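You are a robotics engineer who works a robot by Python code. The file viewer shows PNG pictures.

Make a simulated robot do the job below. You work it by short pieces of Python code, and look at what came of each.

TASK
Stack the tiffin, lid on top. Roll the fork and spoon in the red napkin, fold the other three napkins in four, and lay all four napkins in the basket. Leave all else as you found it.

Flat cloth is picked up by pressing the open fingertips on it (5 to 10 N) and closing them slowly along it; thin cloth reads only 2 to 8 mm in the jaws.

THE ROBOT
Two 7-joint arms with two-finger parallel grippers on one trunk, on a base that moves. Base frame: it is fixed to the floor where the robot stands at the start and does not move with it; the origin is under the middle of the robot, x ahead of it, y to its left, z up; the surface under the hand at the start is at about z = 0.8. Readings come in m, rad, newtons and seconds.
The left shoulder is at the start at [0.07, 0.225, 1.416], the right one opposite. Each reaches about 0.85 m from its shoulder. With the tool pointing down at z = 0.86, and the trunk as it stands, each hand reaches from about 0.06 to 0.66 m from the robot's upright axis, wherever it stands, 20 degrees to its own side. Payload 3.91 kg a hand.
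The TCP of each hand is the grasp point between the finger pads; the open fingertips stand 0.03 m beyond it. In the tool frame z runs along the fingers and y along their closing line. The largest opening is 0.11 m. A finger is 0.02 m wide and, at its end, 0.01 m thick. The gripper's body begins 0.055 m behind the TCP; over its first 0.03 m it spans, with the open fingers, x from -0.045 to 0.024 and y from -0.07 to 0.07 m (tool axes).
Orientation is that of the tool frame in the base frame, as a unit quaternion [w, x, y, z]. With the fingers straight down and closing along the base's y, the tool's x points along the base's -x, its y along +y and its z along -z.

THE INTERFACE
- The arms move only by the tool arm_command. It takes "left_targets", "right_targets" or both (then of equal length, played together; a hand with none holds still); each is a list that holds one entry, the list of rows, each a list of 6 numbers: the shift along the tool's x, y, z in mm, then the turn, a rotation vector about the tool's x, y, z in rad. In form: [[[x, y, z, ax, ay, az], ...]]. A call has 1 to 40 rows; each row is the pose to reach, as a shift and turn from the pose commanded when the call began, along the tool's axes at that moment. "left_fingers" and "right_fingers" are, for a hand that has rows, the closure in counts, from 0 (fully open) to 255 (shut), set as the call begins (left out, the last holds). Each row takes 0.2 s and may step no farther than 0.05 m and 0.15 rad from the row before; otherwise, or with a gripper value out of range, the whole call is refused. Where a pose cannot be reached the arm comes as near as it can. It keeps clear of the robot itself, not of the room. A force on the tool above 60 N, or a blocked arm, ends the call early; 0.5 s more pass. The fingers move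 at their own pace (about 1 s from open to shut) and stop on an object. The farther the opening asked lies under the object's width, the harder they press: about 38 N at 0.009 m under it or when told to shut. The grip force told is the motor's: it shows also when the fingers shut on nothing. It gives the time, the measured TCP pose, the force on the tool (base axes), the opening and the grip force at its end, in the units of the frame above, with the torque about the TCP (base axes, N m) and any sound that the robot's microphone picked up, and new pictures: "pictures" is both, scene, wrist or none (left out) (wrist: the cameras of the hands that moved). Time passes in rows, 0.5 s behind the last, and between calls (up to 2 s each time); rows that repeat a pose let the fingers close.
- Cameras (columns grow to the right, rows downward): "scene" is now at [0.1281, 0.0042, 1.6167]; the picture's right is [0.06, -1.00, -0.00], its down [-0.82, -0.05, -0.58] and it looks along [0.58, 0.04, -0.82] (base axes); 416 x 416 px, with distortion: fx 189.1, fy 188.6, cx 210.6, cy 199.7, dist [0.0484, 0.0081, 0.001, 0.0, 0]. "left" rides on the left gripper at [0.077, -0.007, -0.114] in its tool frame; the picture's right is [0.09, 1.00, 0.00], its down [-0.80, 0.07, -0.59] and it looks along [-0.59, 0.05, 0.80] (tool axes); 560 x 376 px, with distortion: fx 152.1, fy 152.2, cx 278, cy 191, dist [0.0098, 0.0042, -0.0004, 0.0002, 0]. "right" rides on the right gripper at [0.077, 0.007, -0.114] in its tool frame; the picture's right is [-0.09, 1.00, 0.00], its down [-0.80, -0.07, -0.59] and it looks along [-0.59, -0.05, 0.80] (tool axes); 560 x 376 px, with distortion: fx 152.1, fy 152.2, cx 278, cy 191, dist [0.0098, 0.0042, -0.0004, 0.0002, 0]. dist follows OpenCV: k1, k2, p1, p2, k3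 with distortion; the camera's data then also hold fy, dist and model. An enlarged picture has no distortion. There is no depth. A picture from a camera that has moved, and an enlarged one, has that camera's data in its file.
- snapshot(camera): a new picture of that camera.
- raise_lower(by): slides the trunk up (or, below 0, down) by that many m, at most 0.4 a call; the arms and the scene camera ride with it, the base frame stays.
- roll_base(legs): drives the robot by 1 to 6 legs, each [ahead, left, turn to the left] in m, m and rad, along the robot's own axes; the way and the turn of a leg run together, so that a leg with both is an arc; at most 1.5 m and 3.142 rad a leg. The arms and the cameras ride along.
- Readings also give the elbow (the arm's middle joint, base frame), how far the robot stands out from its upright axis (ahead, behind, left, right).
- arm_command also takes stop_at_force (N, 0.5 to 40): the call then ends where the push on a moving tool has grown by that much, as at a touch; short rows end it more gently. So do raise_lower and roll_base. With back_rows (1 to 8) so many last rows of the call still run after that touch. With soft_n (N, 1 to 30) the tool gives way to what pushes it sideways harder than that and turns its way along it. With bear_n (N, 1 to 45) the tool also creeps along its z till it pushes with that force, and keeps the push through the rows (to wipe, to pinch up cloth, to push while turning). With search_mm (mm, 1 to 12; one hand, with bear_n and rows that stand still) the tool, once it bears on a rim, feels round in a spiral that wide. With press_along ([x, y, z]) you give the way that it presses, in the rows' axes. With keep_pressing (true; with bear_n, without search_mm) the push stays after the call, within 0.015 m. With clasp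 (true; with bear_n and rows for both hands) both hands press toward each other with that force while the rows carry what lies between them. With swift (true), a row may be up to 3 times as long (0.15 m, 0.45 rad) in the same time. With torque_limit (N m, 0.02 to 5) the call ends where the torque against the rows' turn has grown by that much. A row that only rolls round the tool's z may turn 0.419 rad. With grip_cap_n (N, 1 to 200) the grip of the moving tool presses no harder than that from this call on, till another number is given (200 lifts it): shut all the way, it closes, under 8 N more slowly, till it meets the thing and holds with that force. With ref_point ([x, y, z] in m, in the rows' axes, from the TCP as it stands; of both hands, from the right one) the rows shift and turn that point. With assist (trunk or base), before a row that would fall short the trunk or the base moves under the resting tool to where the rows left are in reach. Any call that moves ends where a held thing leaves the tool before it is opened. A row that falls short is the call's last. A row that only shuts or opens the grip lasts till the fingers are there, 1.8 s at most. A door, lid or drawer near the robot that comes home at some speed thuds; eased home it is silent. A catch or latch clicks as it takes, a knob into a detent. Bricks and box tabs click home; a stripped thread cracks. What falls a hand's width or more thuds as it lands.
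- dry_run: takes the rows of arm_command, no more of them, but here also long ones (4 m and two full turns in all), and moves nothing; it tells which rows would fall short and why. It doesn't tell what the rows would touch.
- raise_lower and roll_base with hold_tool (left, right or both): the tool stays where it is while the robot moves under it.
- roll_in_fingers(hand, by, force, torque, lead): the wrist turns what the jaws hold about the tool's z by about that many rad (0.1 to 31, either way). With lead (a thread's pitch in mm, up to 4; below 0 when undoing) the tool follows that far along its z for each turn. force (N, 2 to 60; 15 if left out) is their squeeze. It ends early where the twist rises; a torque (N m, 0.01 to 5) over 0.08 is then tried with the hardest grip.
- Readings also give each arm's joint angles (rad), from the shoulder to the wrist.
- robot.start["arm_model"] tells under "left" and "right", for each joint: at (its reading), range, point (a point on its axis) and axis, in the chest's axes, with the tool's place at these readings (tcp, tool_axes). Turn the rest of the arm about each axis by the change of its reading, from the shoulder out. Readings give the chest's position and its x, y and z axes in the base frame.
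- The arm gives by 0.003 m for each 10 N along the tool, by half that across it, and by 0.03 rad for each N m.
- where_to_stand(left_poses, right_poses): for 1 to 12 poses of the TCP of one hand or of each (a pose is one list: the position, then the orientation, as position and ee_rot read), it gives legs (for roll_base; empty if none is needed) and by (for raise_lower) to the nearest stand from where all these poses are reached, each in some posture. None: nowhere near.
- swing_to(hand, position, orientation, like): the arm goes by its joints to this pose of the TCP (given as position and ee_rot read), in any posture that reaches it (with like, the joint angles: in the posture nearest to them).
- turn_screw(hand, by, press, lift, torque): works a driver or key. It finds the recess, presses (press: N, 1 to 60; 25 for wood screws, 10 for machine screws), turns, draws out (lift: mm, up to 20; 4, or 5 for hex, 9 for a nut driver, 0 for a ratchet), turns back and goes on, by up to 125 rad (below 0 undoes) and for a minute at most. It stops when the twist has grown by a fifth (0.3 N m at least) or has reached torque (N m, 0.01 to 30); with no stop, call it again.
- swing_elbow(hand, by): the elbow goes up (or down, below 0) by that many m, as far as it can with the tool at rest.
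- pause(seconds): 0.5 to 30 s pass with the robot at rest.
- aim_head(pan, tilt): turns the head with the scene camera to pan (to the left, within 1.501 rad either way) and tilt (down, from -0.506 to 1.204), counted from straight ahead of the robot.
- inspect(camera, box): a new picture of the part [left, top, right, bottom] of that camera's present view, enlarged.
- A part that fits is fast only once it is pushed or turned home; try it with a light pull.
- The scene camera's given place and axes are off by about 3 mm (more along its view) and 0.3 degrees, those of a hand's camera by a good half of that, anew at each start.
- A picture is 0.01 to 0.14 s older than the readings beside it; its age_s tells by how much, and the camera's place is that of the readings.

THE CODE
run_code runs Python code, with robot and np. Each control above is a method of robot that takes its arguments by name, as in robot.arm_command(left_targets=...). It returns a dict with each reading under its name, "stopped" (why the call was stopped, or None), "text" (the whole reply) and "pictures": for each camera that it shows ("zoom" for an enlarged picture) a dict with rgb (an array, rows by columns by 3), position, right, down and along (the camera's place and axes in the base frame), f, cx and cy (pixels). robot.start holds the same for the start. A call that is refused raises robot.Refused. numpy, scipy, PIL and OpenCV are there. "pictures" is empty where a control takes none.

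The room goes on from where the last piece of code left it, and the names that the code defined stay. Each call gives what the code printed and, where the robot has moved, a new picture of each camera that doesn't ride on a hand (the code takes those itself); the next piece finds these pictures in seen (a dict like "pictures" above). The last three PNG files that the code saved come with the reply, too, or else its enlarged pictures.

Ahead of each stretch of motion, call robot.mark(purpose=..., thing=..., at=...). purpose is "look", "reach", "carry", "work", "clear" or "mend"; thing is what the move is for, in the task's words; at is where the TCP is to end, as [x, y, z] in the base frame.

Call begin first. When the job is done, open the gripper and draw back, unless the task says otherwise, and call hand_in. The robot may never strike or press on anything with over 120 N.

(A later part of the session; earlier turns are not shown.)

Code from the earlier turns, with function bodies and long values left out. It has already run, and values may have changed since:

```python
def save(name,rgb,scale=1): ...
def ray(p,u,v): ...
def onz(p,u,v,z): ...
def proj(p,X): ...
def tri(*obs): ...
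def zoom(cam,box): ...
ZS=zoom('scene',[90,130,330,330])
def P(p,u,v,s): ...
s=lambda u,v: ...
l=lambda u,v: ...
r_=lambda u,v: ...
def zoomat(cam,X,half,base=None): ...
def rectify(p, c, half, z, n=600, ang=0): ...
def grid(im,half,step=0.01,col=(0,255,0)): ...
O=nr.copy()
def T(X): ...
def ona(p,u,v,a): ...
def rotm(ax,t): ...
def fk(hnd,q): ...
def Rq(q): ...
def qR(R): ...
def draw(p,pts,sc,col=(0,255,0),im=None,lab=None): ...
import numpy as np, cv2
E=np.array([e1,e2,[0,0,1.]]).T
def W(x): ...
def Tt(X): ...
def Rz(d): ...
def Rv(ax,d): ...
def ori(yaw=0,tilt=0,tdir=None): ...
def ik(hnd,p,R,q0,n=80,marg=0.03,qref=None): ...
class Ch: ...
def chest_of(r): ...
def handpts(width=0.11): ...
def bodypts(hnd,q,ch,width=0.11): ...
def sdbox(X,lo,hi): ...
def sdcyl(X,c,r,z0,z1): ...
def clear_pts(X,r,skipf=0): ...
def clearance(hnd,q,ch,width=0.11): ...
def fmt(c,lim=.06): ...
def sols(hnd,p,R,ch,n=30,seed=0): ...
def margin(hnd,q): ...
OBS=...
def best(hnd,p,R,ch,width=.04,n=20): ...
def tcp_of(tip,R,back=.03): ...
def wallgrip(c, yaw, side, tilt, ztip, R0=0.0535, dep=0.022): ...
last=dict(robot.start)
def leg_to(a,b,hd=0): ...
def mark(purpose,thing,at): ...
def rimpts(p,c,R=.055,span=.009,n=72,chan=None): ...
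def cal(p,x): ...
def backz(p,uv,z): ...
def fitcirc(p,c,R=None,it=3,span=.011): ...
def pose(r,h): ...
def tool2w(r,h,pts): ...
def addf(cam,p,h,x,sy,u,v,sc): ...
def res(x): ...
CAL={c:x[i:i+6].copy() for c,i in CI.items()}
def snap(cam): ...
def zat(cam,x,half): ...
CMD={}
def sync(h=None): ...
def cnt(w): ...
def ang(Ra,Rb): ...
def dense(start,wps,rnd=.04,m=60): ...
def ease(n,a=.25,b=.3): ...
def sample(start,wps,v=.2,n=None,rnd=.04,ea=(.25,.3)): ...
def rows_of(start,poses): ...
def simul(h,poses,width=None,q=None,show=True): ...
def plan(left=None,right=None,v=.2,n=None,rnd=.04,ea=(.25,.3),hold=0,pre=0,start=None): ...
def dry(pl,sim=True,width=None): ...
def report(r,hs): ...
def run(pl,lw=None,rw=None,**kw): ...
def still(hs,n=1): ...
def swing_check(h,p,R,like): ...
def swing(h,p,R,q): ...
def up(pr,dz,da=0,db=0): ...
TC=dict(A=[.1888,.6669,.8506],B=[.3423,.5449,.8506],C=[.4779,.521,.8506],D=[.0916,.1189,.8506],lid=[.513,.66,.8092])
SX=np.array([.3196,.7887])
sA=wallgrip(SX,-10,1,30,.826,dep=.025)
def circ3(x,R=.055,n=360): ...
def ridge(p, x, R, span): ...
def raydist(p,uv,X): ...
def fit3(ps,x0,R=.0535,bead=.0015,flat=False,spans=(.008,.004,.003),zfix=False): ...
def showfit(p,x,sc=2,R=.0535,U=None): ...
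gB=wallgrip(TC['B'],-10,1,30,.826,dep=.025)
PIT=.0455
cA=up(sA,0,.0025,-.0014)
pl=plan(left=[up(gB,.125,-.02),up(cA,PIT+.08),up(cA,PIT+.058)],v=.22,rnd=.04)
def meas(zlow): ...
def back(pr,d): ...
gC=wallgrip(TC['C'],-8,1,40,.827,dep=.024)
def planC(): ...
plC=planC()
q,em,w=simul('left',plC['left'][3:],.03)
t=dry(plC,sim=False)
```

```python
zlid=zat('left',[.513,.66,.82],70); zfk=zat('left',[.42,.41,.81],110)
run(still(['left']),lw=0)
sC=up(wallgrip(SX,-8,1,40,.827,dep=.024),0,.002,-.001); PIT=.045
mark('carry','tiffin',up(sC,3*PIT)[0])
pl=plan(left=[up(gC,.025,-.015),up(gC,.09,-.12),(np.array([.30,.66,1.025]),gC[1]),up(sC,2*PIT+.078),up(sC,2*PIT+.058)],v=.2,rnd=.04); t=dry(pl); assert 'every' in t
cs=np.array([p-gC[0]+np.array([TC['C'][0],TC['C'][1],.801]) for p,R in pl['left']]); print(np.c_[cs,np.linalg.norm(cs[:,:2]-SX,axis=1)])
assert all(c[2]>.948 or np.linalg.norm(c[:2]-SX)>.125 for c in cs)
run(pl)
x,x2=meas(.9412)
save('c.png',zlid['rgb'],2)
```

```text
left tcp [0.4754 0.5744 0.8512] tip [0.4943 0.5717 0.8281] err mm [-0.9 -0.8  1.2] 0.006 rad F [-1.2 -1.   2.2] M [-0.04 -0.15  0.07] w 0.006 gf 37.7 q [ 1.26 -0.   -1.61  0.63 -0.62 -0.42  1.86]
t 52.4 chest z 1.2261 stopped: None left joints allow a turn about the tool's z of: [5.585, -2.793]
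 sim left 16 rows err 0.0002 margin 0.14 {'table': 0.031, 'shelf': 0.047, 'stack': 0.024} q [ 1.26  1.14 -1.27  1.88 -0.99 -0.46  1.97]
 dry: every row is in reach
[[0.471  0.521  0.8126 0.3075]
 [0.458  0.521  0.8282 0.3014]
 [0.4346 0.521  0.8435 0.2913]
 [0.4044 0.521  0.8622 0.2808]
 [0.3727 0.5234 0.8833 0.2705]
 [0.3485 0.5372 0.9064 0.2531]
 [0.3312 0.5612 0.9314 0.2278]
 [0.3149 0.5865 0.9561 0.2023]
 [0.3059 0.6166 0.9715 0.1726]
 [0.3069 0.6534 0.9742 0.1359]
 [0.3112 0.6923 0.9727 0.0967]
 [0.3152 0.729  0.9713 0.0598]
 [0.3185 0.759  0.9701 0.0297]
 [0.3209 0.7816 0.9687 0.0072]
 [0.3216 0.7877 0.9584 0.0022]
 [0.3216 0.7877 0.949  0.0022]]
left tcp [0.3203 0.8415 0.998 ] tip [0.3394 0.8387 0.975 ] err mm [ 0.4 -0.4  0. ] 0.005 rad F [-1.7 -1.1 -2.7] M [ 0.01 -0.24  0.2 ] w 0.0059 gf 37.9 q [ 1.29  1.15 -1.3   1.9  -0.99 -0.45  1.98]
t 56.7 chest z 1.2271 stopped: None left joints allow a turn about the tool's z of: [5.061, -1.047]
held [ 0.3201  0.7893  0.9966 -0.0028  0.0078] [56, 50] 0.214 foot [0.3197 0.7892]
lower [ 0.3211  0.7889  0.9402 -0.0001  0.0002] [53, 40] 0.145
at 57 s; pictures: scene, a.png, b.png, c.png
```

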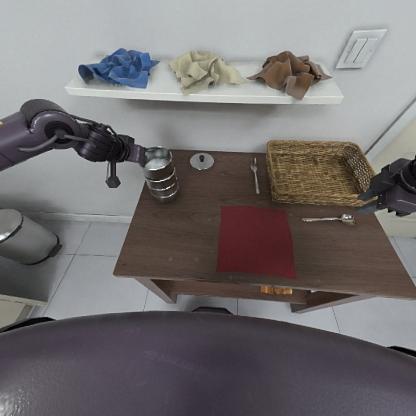

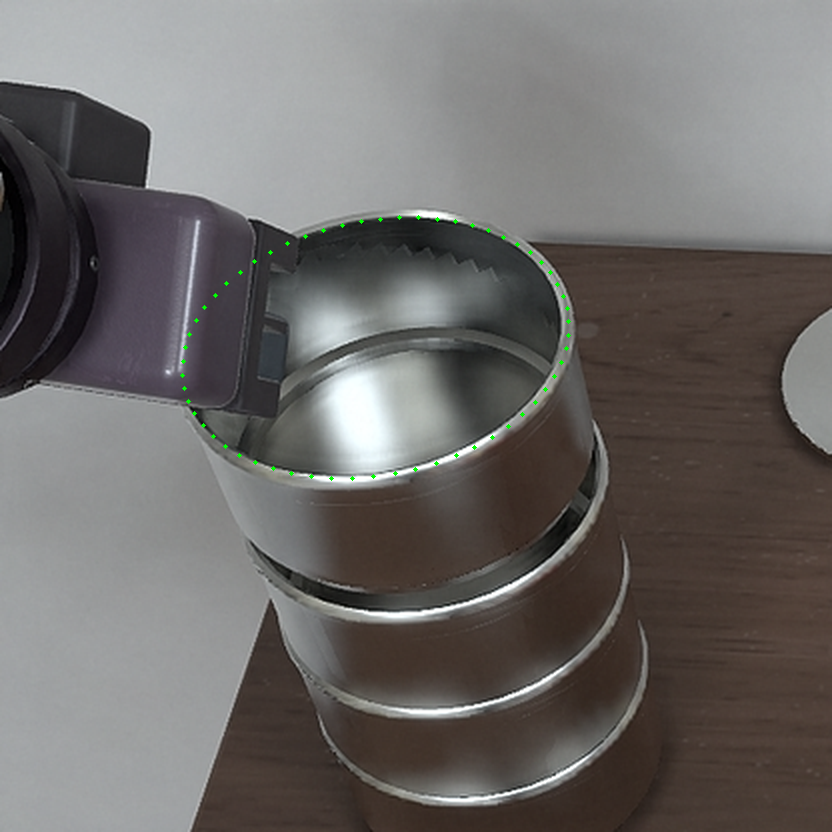

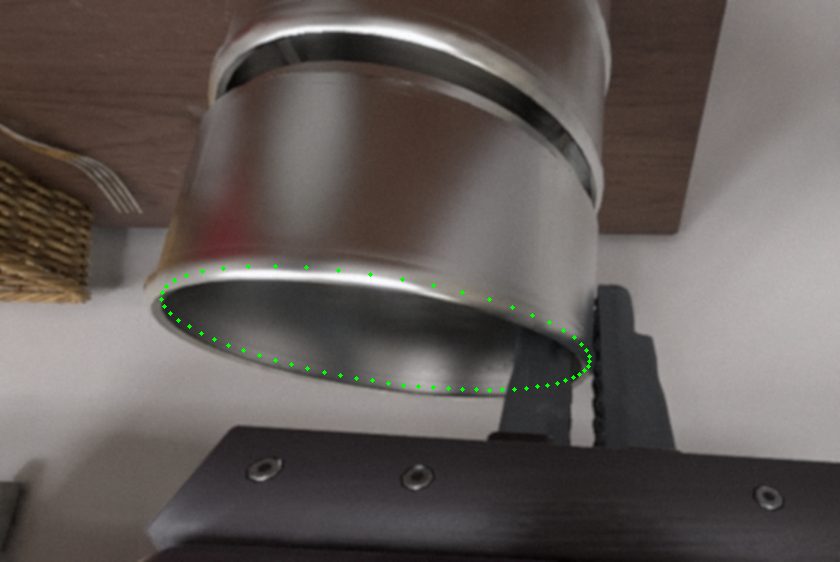

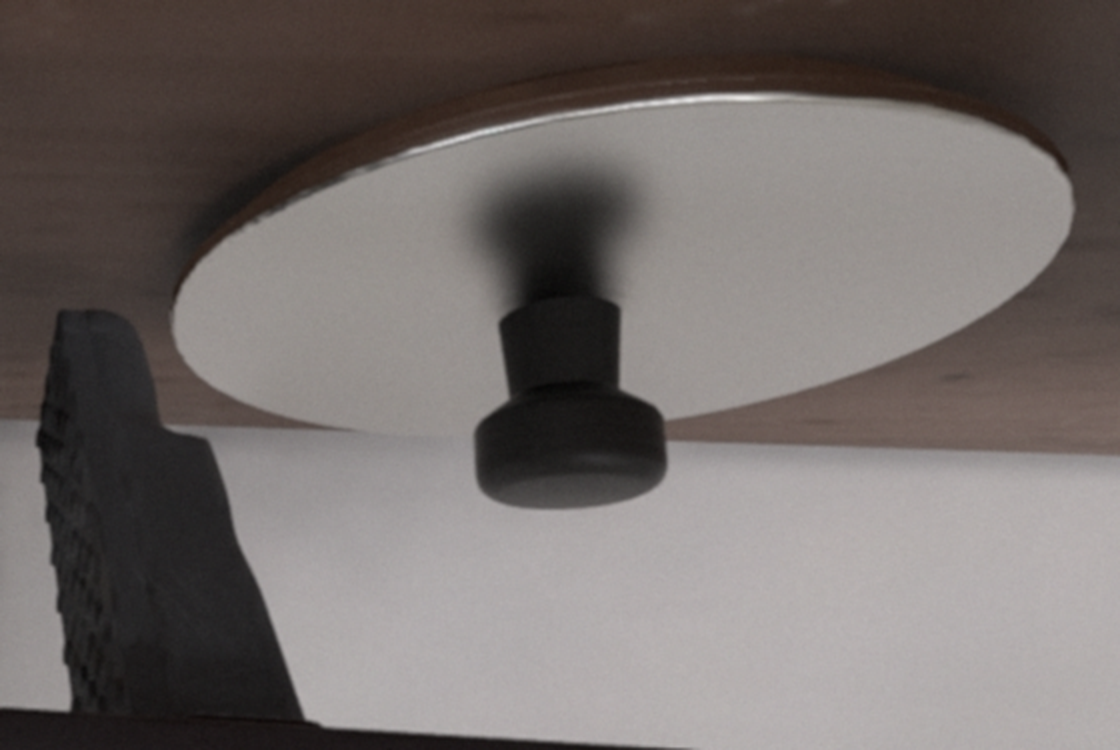

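```python
run(plan(left=[up(sC,2*PIT+.04,.0003,0)],n=5,ea=(0,0)),stop_at_force=6)
z=zat('scene',[SX[0],SX[1],.93],44); save('a.png',z['rgb'],2.2)
zs=zat('scene',[.513,.66,.82],18); save('b.png',zs['rgb'],2)
for uv in ((570,478),(476,450),(666,450),(560,300)):
    o,d=ray(*P(zlid,*uv,2)); o=Tt(o); d=d@E; t=((np.array([.513,.66])-o[:2])@d[:2])/(d[:2]@d[:2]); print(uv,o+t*d)
OBS['stack']=('c',SX,.056,.8,.989)
for yaw,tl in ((0,35),(12,35),(20,35),(12,30)):
    Rl=ori(yaw,tl); gL=(tcp_of(np.array([.513,.66,.833])+Rl[:,2]*.012,Rl),Rl)
    pl=plan(left=[up(CMD['left'],.06,-.02),(np.array([.27,.64,1.05]),Rl),back(gL,.1),gL],v=.22,rnd=.04); print(yaw,tl); simul('left',pl['left'][3:],.05); dry(pl,sim=False)
```

```text
left tcp [0.3207 0.8418 0.9866] tip [0.3397 0.839  0.9636] err mm [ 0.4 -0.1  6.6] 0.005 rad F [-1.8 -0.5 -0.4] M [-0.07 -0.18  0.15] w 0.0059 gf 37.7 q [ 1.26  1.15 -1.31  1.89 -0.95 -0.46  1.96]
t 58.2 chest z 1.227 stopped: stopped in row 5 (left hand): the force on the tool changed by as much as was asked; the commanded pose now lies on the row's line, as far along as the tool got left joints allow a turn about the tool's z of: [5.061, -1.047] stopped in row 5 (left hand): the force on the tool changed by as much as was asked; the commanded pose now lies on the row's line, as far along as the tool got
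  (synced left )
(570, 478) [0.5131 0.6597 0.8347]
(476, 450) [0.5171 0.6486 0.8297]
(666, 450) [0.5078 0.6701 0.8319]
(560, 300) [0.513  0.6599 0.8079]
0 35
 sim left 14 rows err 0.0002 margin 0.03 {'table': 0.016, 'shelf': 0.008, 'stack': 0.02} q [ 1.27 -0.16 -1.41  0.1  -0.66 -0.31  1.61]
 dry: every row is in reach
12 35
 sim left 14 rows err 0.0252 margin 0.03 {'table': 0.016, 'shelf': 0.002, 'stack': 0.028} q [ 1.22 -0.18 -0.96  0.11 -0.42 -0.68  1.33]
 dry: left hand would fall short: row 7, 8 (row 7: joint 5, 7 at its end (1 is at the shoulder); short by 0.02 m and 0.035 rad; another posture of the arm reaches the last pose; with assist the robot looks for a place from which the rows are in reach)
20 35
 sim left 15 rows err 0.0503 margin 0.03 {'table': 0.017, 'shelf': -0.007, 'stack': 0.028} q [ 1.14 -0.23 -0.63  0.17  0.   -0.86  0.93]
 dry: left hand would fall short: row 7, 8, 9, 10 (row 7: joint 5, 7 at its end (1 is at the shoulder); short by 0.029 m and 0.07 rad; another posture of the arm reaches the last pose; with assist the robot looks for a place from which the rows are in reach)
12 30
 sim left 15 rows err 0.0221 margin 0.03 {'table': 0.02, 'shelf': -0.019, 'stack': 0.028} q [ 1.44 -0.2  -2.54  0.36 -0.69  0.3   2.83]
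 dry: left hand would fall short: row 8, 9, 16, 17, 18 (row 8: joint 5, 7 at its end (1 is at the shoulder); short by 0.03 m and 0.052 rad; another posture of the arm reaches the last pose; with assist the robot looks for a place from which the rows are in reach)
at 58 s; pictures: scene, a.png, b.png
```

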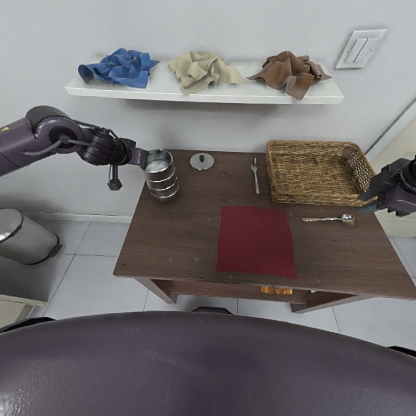

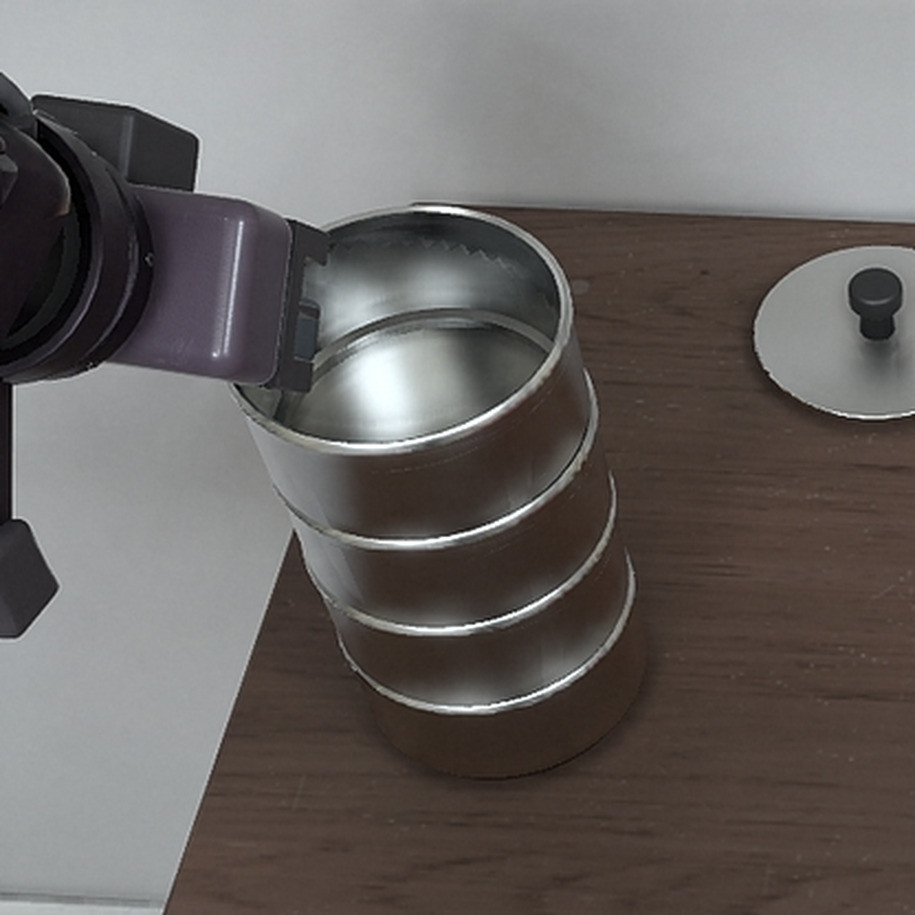

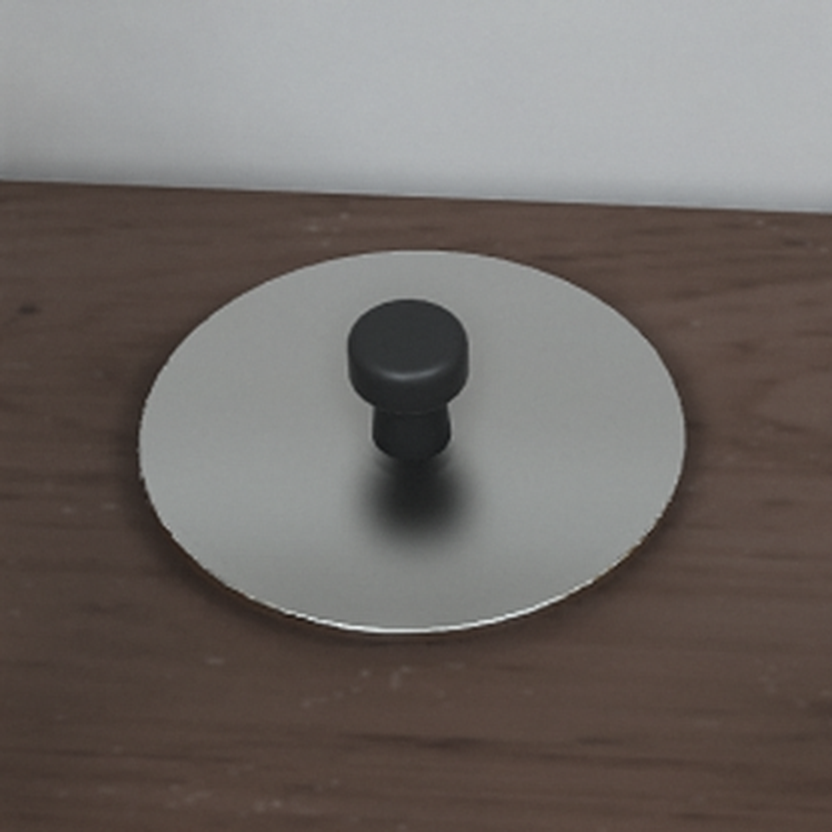

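```python
KN=np.array([.513,.6598,.831])
for yaw,tl in ((0,42),(0,45),(5,43),(-4,43)):
    Rl=ori(yaw,tl); gL=(tcp_of(KN+Rl[:,2]*.011,Rl),Rl)
    pl=plan(left=[up(CMD['left'],.06,-.025),(np.array([.27,.65,1.045]),ori(-8,tl)),(np.array([.37,.635,.93]),Rl),back(gL,.04),gL],v=.22,rnd=.04); print(yaw,tl); simul('left',pl['left'][3:],.05); dry(pl,sim=False)
    q,_,_=simul('left',pl['left'],.05,show=False); print(fmt(clearance('left',q,chest_of(last),.05),.1))
```

```text
0 42
 sim left 14 rows err 0.0001 margin 0.05 {'table': 0.015, 'shelf': 0.05, 'stack': 0.019} q [ 1.25  0.08 -1.62  0.57 -0.56 -0.41  1.87]
 dry: every row is in reach
{'table': 0.015, 'shelf': 0.066, 'wall': 0.071, 'stack': 0.02}
0 45
 sim left 14 rows err 0.0001 margin 0.08 {'table': 0.015, 'stack': 0.012} q [ 1.24  0.12 -1.65  0.65 -0.5  -0.45  1.89]
 dry: every row is in reach
{'table': 0.015, 'shelf': 0.078, 'wall': 0.071, 'stack': 0.012}
5 43
 sim left 14 rows err 0.0001 margin 0.06 {'table': 0.015, 'shelf': 0.051, 'stack': 0.026} q [ 1.25  0.04 -1.64  0.54 -0.57 -0.46  1.96]
 dry: every row is in reach
{'table': 0.015, 'shelf': 0.068, 'wall': 0.069, 'stack': 0.029}
-4 43
 sim left 14 rows err 0.0001 margin 0.06 {'table': 0.015, 'shelf': 0.056, 'stack': 0.008} q [ 1.24  0.13 -1.61  0.63 -0.52 -0.38  1.81]
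 dry: every row is in reach
{'table': 0.015, 'shelf': 0.071, 'wall': 0.069, 'stack': 0.008}
at 58 s; pictures: scene
```

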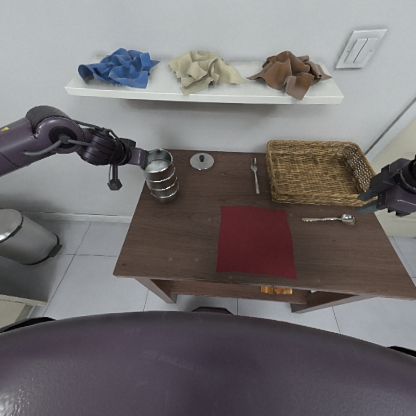

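```python
Rl=ori(9,42); gL=(tcp_of(KN+Rl[:,2]*.011,Rl),Rl)
def planL(): return plan(left=[up(CMD['left'],.06,-.025),(np.array([.28,.65,1.045]),ori(-8,42)),(np.array([.38,.625,.93]),Rl),back(gL,.04),gL],v=.2,rnd=.04)
pl=planL(); q,em,w=simul('left',pl['left'][4:],.05); t=dry(pl,sim=False); assert 'every' in t and w['shelf']>.035 and w['stack']>.024
mark('clear','tiffin',up(CMD['left'],.06)[0])
run(still(['left']),lw=.045)
mark('reach','lid',gL[0])
run(planL())
zl=zat('left',KN,80); save('b.png',draw(zl,[W(KN)],2))
```

```text
sim left 15 rows err 0.0001 margin 0.06 {'table': 0.015, 'shelf': 0.044, 'stack': 0.027} q [ 1.26 -0.03 -1.64  0.43 -0.61 -0.47  2.01]
 dry: every row is in reach
left tcp [0.32   0.8414 0.9869] tip [0.3391 0.8387 0.9639] err mm [-0.6 -0.4  0.3] 0.002 rad F [-3.2 -1.1  0. ] M [-0.02 -0.3   0.2 ] w 0.0449 gf 0.2 q [ 1.26  1.15 -1.31  1.89 -0.95 -0.46  1.97]
t 59.2 chest z 1.2271 stopped: None left joints allow a turn about the tool's z of: [5.061, -1.047]
left tcp [0.5013 0.6567 0.8452] tip [0.5211 0.6599 0.8229] err mm [ 0.8 -1.1  0.1] 0.005 rad F [-2.4 -1.1  0.4] M [ 0.05 -0.21  0.08] w 0.0449 gf 0.0 q [ 1.28 -0.01 -1.71  0.5  -0.63 -0.46  2.1 ]
t 63.5 chest z 1.2279 stopped: None left joints allow a turn about the tool's z of: [5.76, -2.967]
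at 63 s; pictures: scene, b.png
```

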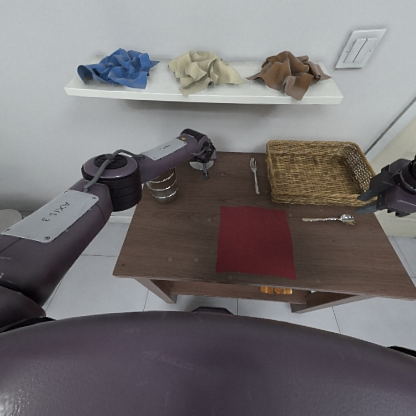

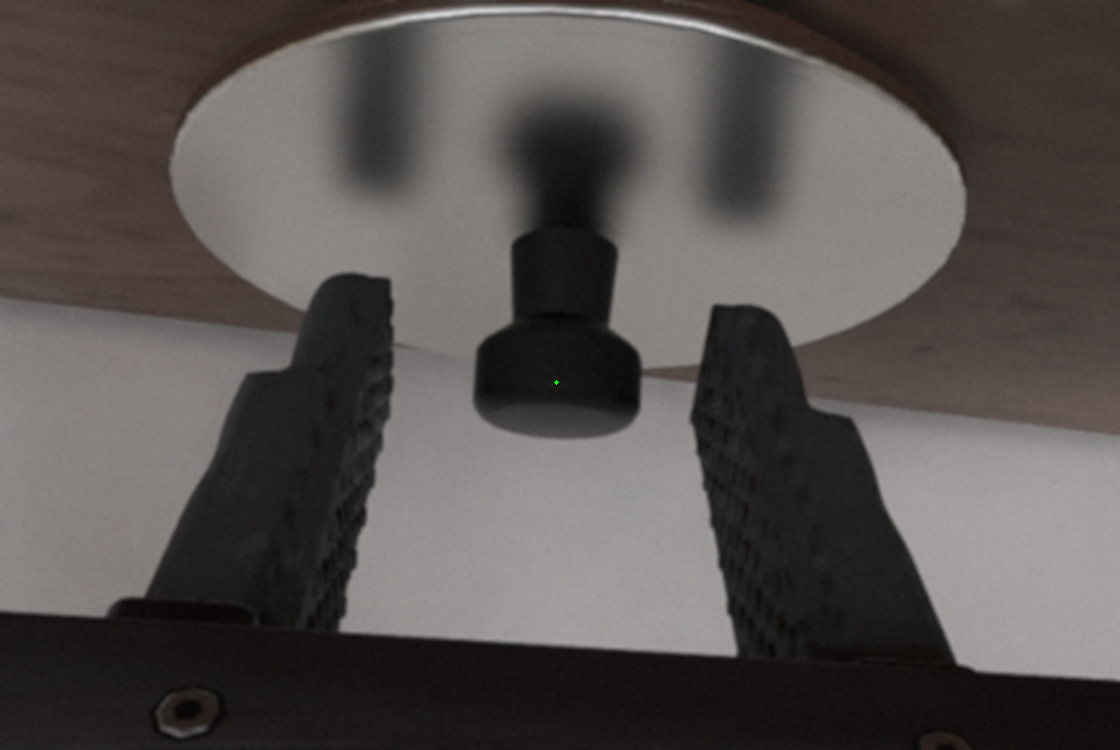

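```python
run(still(['left']),lw=0)
p0,R0=pose(last,'left'); offL=R0.T@(np.array([KN[0],KN[1],.801])-p0)
Rs=ori(-8,42); ST=np.array([.3205,.7888])
def lidpose(c,z,R): return (np.array([c[0],c[1],z])-R@offL,R)
mark('carry','lid',lidpose(ST,.981,Rs)[0])
pl=plan(left=[up(gL,.025,-.02,-.005),lidpose([.39,.625],.905,Rl),lidpose([.30,.655],1.015,Rs),lidpose(ST,1.015,Rs),lidpose(ST,.996,Rs)],v=.2,rnd=.04); t=dry(pl); assert 'every' in t
cs=np.array([p+R@offL for p,R in pl['left']]); print(np.c_[cs,np.linalg.norm(cs[:,:2]-SX,axis=1)])
assert all(c[2]>.993 or np.linalg.norm(c[:2]-SX)>.125 for c in cs)
run(pl)
z=zat('scene',[SX[0],SX[1],.99],36); zl=zat('left',[SX[0],SX[1],.995],110)
ex=np.r_[pose(last,'left')[0]+pose(last,'left')[1]@offL+[0,0,.0082],0,0]; print(ex)
save('a.png',draw(z,circ3(np.array([ST[0],ST[1],.9858,0,0]),.0535,60)@E.T+O,2.2,(255,0,0),showfit(z,ex,2.2,.055)))
save('b.png',draw(zl,circ3(np.array([ST[0],ST[1],.9858,0,0]),.0535,60)@E.T+O,2,(255,0,0),showfit(zl,ex,2,.055)))
```

```text
left tcp [0.4998 0.6579 0.8454] tip [0.5197 0.6609 0.8231] err mm [-0.6  0.1  0.3] 0.003 rad F [-2.8 -2.5 -0.7] M [ 0.24 -0.39  0.21] w 0.0224 gf 37.9 q [ 1.28  0.01 -1.71  0.53 -0.63 -0.47  2.11]
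t 65.3 chest z 1.2278 stopped: None left joints allow a turn about the tool's z of: [5.76, -2.967]
 sim left 15 rows err 0.0002 margin 0.08 {'table': 0.025, 'shelf': 0.039, 'stack': 0.022} q [ 1.41  1.05 -1.31  1.98 -1.13 -0.51  2.19]
 dry: every row is in reach
[[0.5049 0.6577 0.8115 0.227 ]
 [0.4904 0.6539 0.8274 0.2176]
 [0.4676 0.6474 0.8456 0.2047]
 [0.4384 0.639  0.8679 0.1912]
 [0.4078 0.6309 0.8919 0.1808]
 [0.3799 0.6299 0.9186 0.1698]
 [0.3549 0.6368 0.9481 0.156 ]
 [0.3302 0.645  0.9782 0.1441]
 [0.3102 0.6579 1.0037 0.1312]
 [0.3051 0.686  1.0146 0.1037]
 [0.3106 0.7242 1.015  0.0651]
 [0.3155 0.7562 1.015  0.0327]
 [0.3193 0.7807 1.0149 0.008 ]
 [0.3205 0.7888 1.0058 0.0009]
 [0.3205 0.7888 0.996  0.0009]]
left tcp [0.3061 0.7907 1.0401] tip [0.3259 0.7879 1.0178] err mm [-1.3 -0.  -0.3] 0.004 rad F [-2.5 -1.9  0.3] M [ 0.07 -0.07  0.33] w 0.0224 gf 37.9 q [ 1.57  1.07 -1.51  2.   -1.08 -0.48  2.24]
t 69.4 chest z 1.2267 stopped: None left joints allow a turn about the tool's z of: [5.411, -0.873]
[0.3192 0.7889 1.0039 0.     0.    ]
at 69 s; pictures: scene, a.png, b.png
```

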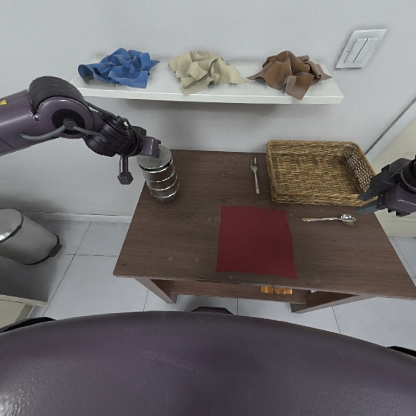

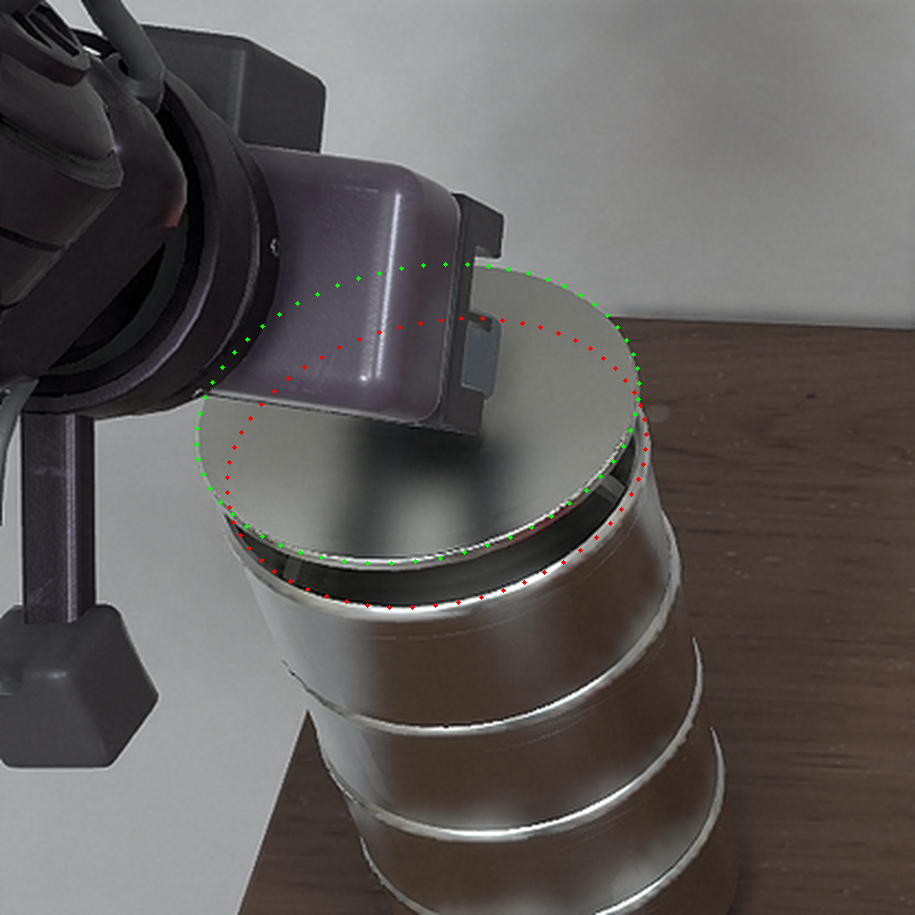

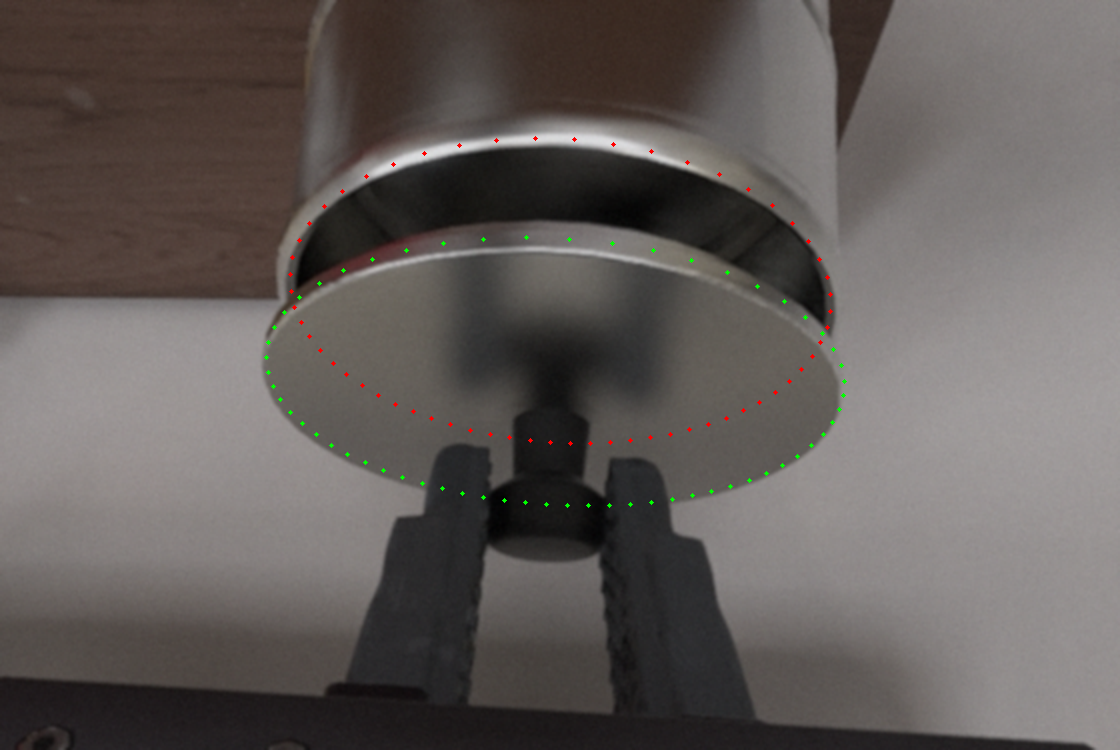

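```python
run(plan(left=[lidpose([ST[0],ST[1]-.0006],.972,Rs)],n=6,ea=(0,0)),stop_at_force=14)
p,R=pose(last,'left'); print('lid bottom',p+R@offL)
z=zat('scene',[SX[0],SX[1],.97],36); zl=zat('left',[SX[0],SX[1],.985],110)
save('a.png',z['rgb'],2.2); save('b.png',zl['rgb'],2)
```

```text
left tcp [0.3069 0.7897 1.0243] tip [0.3271 0.7869 1.0023] err mm [-0.5 -0.5  7.9] 0.014 rad F [-0.2 -1.4  1.5] M [ 0.16 -0.16  0.21] w 0.0224 gf 37.4 q [ 1.53  1.07 -1.52  2.01 -1.02 -0.52  2.21]
t 71.5 chest z 1.2266 stopped: stopped in row 6 (left hand): the force on the tool changed by as much as was asked; the commanded pose now lies on the row's line, as far along as the tool got left joints allow a turn about the tool's z of: [5.411, -0.873] stopped in row 6 (left hand): the force on the tool changed by as much as was asked; the commanded pose now lies on the row's line, as far along as the tool got
  (synced left )
lid bottom [0.3207 0.7878 0.9801]
at 71 s; pictures: scene, a.png, b.png
```

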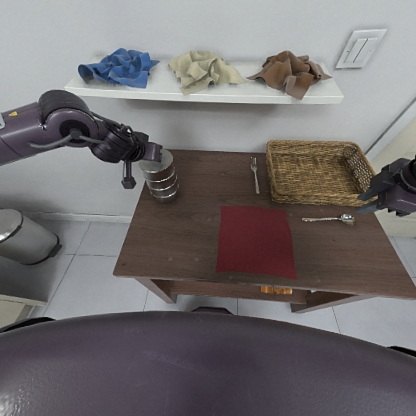

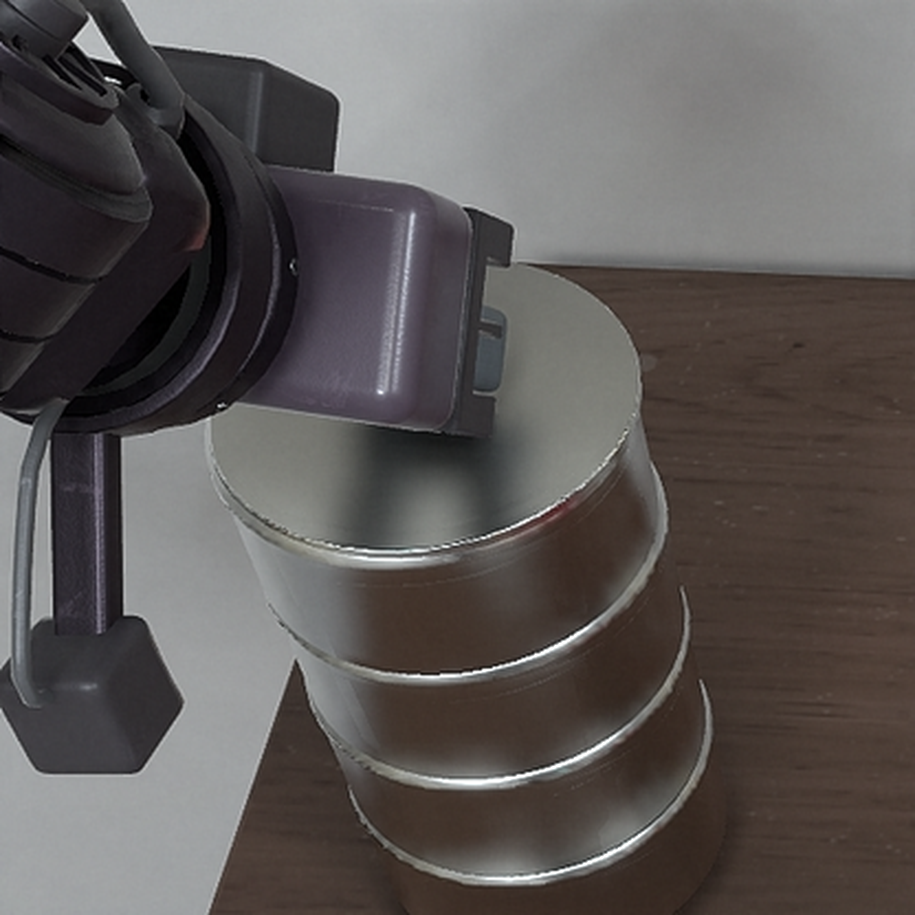

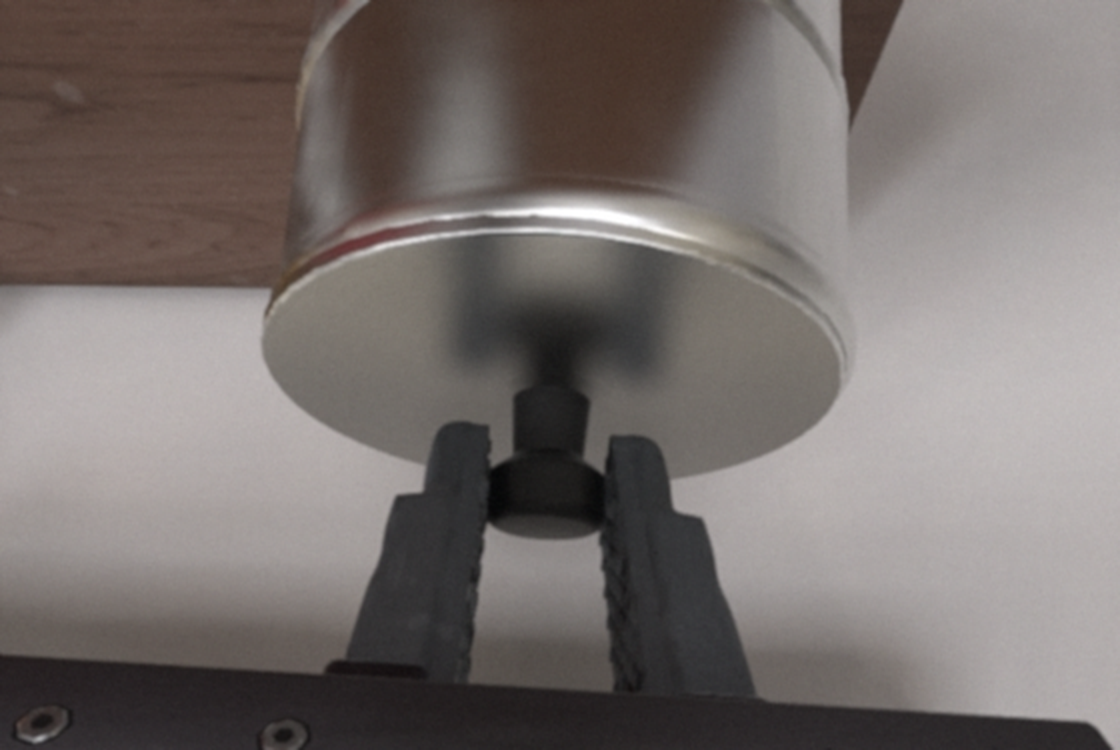

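```python
zf2=zat('scene',[.44,.41,.81],32); zs2=zat('scene',[.23,.17,.81],36)
zsr=zat('right',[.23,.17,.81],100)
save('a.png',np.hstack([zf2['rgb'],zs2['rgb']]),2.2); save('b.png',zfk['rgb'],2); save('c.png',zsr['rgb'],2)
```

```text
at 71 s; pictures: a.png, b.png, c.png
```

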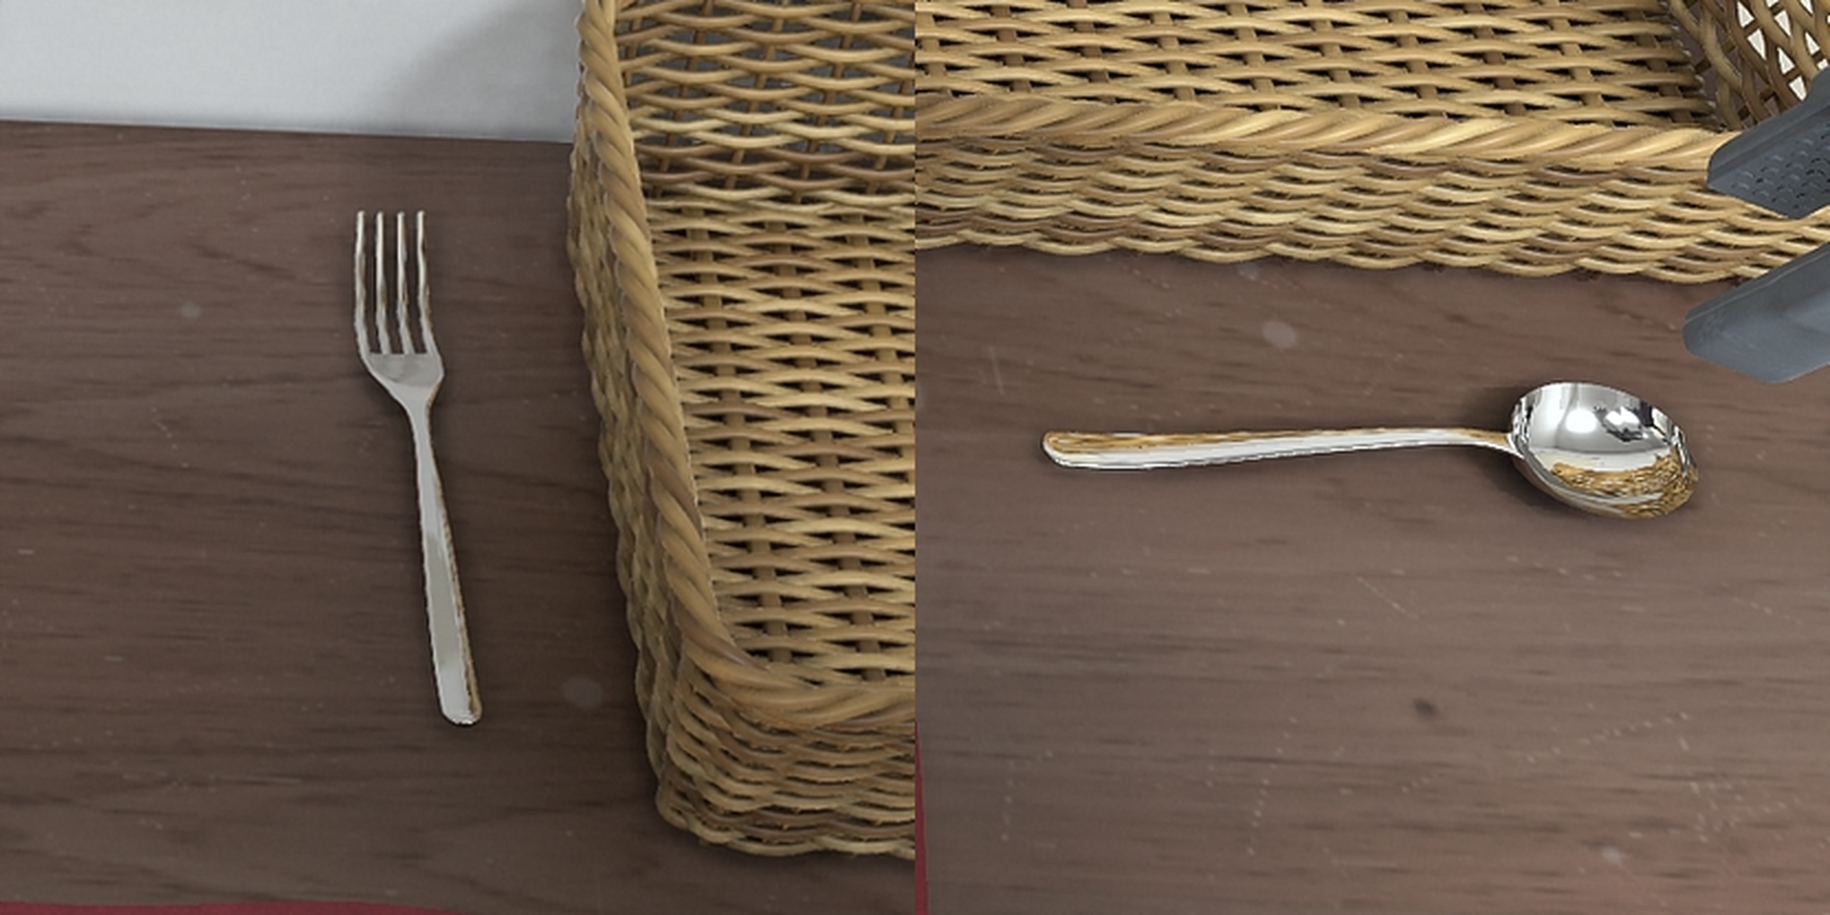

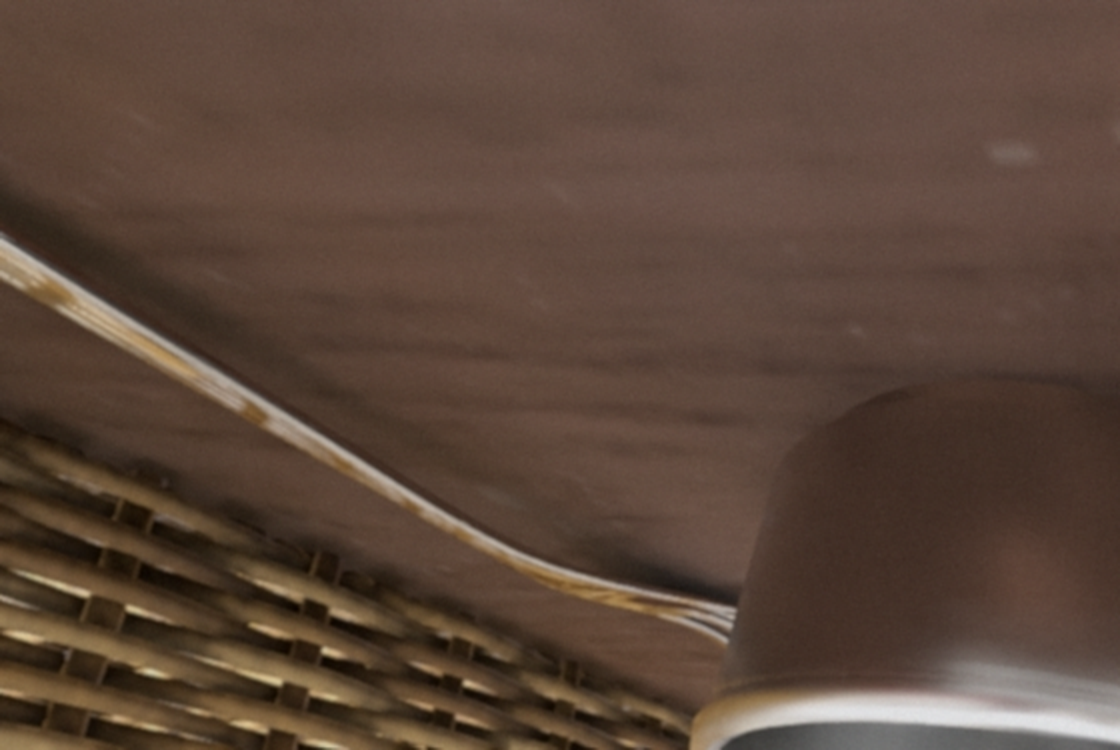

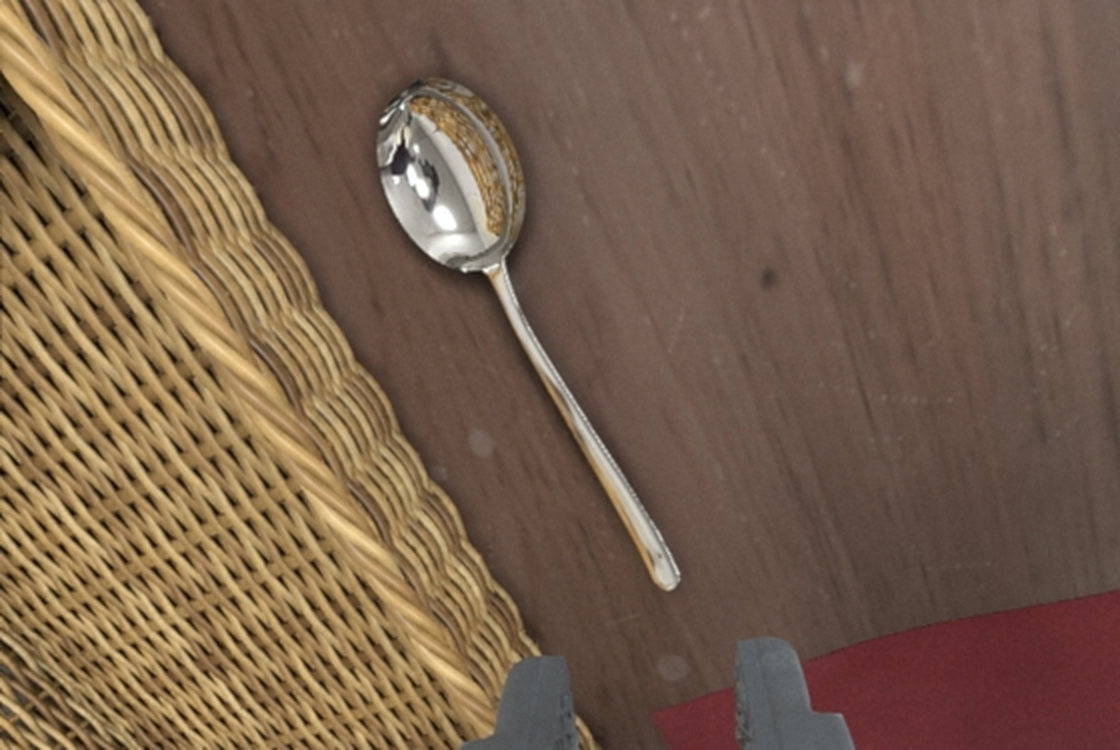

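```python
def rayT(p,u,v,sc):
    o,d=ray(*P(p,u,v,sc)); return Tt(o),d@E
def triT(*obs):
    X,e=tri(*[P(*o) for o in obs]); return Tt(X),e
def atz(p,u,v,sc,z):
    o,d=rayT(p,u,v,sc); return o+d*(z-o[2])/d[2]
def curve(p1,pts1,s1,p2,pts2,s2):
    out=[]
    R2=[rayT(p2,u,v,s2) for u,v in pts2]
    for u,v in pts1:
        o,d=rayT(p1,u,v,s1); best_=None
        for i in range(len(R2)-1):
            o2,da=R2[i]; db=R2[i+1][1]; n=np.cross(da,db); t=((o2-o)@n)/(d@n); X=o+t*d
            c=np.linalg.lstsq(np.array([da,db]).T,X-o2,rcond=None)[0]; w=c[1]/c.sum(); pen=max(0,-w,w-1)
            if best_ is None or pen<best_[0]: best_=(pen,X)
        out.append(np.r_[best_[1],best_[0]])
    return np.array(out)
print('spots',triT((zs2,1278-915,333,2.2),(zsr,482,441,2)),triT((zs2,1425-915,708,2.2),(zsr,768,277,2)),triT((zs2,1612-915,856,2.2),(zsr,854,73,2)))
print('spoon end',triT((zs2,1043-915,449,2.2),(zsr,673,590,2)),'neck',triT((zs2,1515-915,446,2.2),(zsr,493,266,2)),'tip',triT((zs2,1699-915,476,2.2),(zsr,424,79,2)))
print(curve(zsr,[(665,572),(636,520),(600,463),(565,402),(535,351),(510,305)],2,zs2,[(x-915,y) for x,y in [(1050,450),(1150,449),(1250,444),(1350,438),(1440,436),(1480,439),(1515,446)]],2.2))
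print('bowl sides',atz(zsr,379,165,2,.811),atz(zsr,526,185,2,.811))
print('rim front outer/top',curve(zsr,[(60,85),(200,297),(330,500),(440,660)],2,zs2,[(x-915,y) for x,y in [(920,113),(1300,128),(1690,150)]],2.2))
print('fork',curve(zf2,[(456,680),(446,600),(436,530),(426,470),(421,430),(415,402),(402,368)],2.2,zfk,[(0,258),(130,335),(270,424),(400,497),(500,553),(560,581),(640,602),(700,612)],2))
print('fork end',atz(zf2,462,724,2.2,.803),'tip',atz(zf2,391,211,2.2,.818),'w',atz(zf2,438,705,2.2,.803),atz(zf2,481,703,2.2,.803),atz(zf2,359,360,2.2,.803),atz(zf2,443,365,2.2,.803))
print('basket base',atz(zf2,660,810,2.2,.803),atz(zf2,580,310,2.2,.803),atz(zsr,300,270,2,.803))
for z in (.885,.89,.895): print(z,[atz(zf2,u,v,2.2,z) for u,v in ((680,600),(625,340),(581,60),(710,680),(800,726))])
ZSc=cal(ZS,CAL['scene'])
print('rim left',curve(ZSc,[(745,440),(765,385),(790,320)],3,zf2,[(700,600),(650,330),(598,60)],2.2))
```

```text
spots (array([0.277 , 0.1821, 0.798 ]), [0.001, 0.001]) (array([0.1563, 0.1754, 0.7991]), [0.0007, 0.0007]) (array([0.117 , 0.1389, 0.799 ]), [0.0005, 0.0005])
spoon end (array([0.2307, 0.2639, 0.8024]), [0.0002, 0.0002]) neck (array([0.2335, 0.1342, 0.8129]), [0.0, 0.0]) tip (array([0.2257, 0.087 , 0.815 ]), [0.0003, 0.0003])
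[[0.2278 0.2526 0.8088 0.    ]
 [0.2272 0.2272 0.814  0.    ]
 [0.2301 0.203  0.814  0.    ]
 [0.2283 0.178  0.8226 0.    ]
 [0.23   0.1602 0.822  0.    ]
 [0.2327 0.1457 0.8169 0.    ]]
bowl sides [0.2531 0.0967 0.811 ] [0.2128 0.1207 0.811 ]
rim front outer/top [[0.2391 0.0747 0.9444 0.8184]
 [0.2486 0.109  0.9331 0.402 ]
 [0.278  0.161  0.8973 0.    ]
 [0.2777 0.218  0.8987 0.    ]]
fork [[0.3589 0.4147 0.8    4.7757]
 [0.3838 0.4168 0.8063 2.2249]
 [0.4087 0.4182 0.8087 0.    ]
 [0.4299 0.4201 0.8118 0.    ]
 [0.4456 0.4206 0.8126 0.    ]
 [0.4569 0.4216 0.813  0.    ]
 [0.4757 0.4234 0.8085 0.    ]]
fork end [0.3406 0.4152 0.803 ] tip [0.5366 0.4243 0.818 ] w [0.3471 0.4215 0.803 ] [0.3485 0.4091 0.803 ] [0.484  0.4353 0.803 ] [0.4833 0.4089 0.803 ]
basket base [0.3135 0.3625 0.803 ] [0.5105 0.363  0.803 ] [0.3021 0.107  0.803 ]
0.885 [array([0.3207, 0.3779, 0.885 ]), array([0.4137, 0.3808, 0.885 ]), array([0.5316, 0.3799, 0.885 ]), array([0.2949, 0.3739, 0.885 ]), array([0.2816, 0.3536, 0.885 ])]
0.89 [array([0.3164, 0.3798, 0.89  ]), array([0.4086, 0.3827, 0.89  ]), array([0.5254, 0.3817, 0.89  ]), array([0.2909, 0.3758, 0.89  ]), array([0.2777, 0.3557, 0.89  ])]
0.895 [array([0.3122, 0.3817, 0.895 ]), array([0.4034, 0.3846, 0.895 ]), array([0.5192, 0.3836, 0.895 ]), array([0.2868, 0.3777, 0.895 ]), array([0.2738, 0.3578, 0.895 ])]
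rim left [[0.3264 0.374  0.8878 0.    ]
 [0.395  0.3743 0.8876 0.    ]
 [0.4873 0.3739 0.8841 0.    ]]
at 71 s; pictures: none, as the robot has not moved
```

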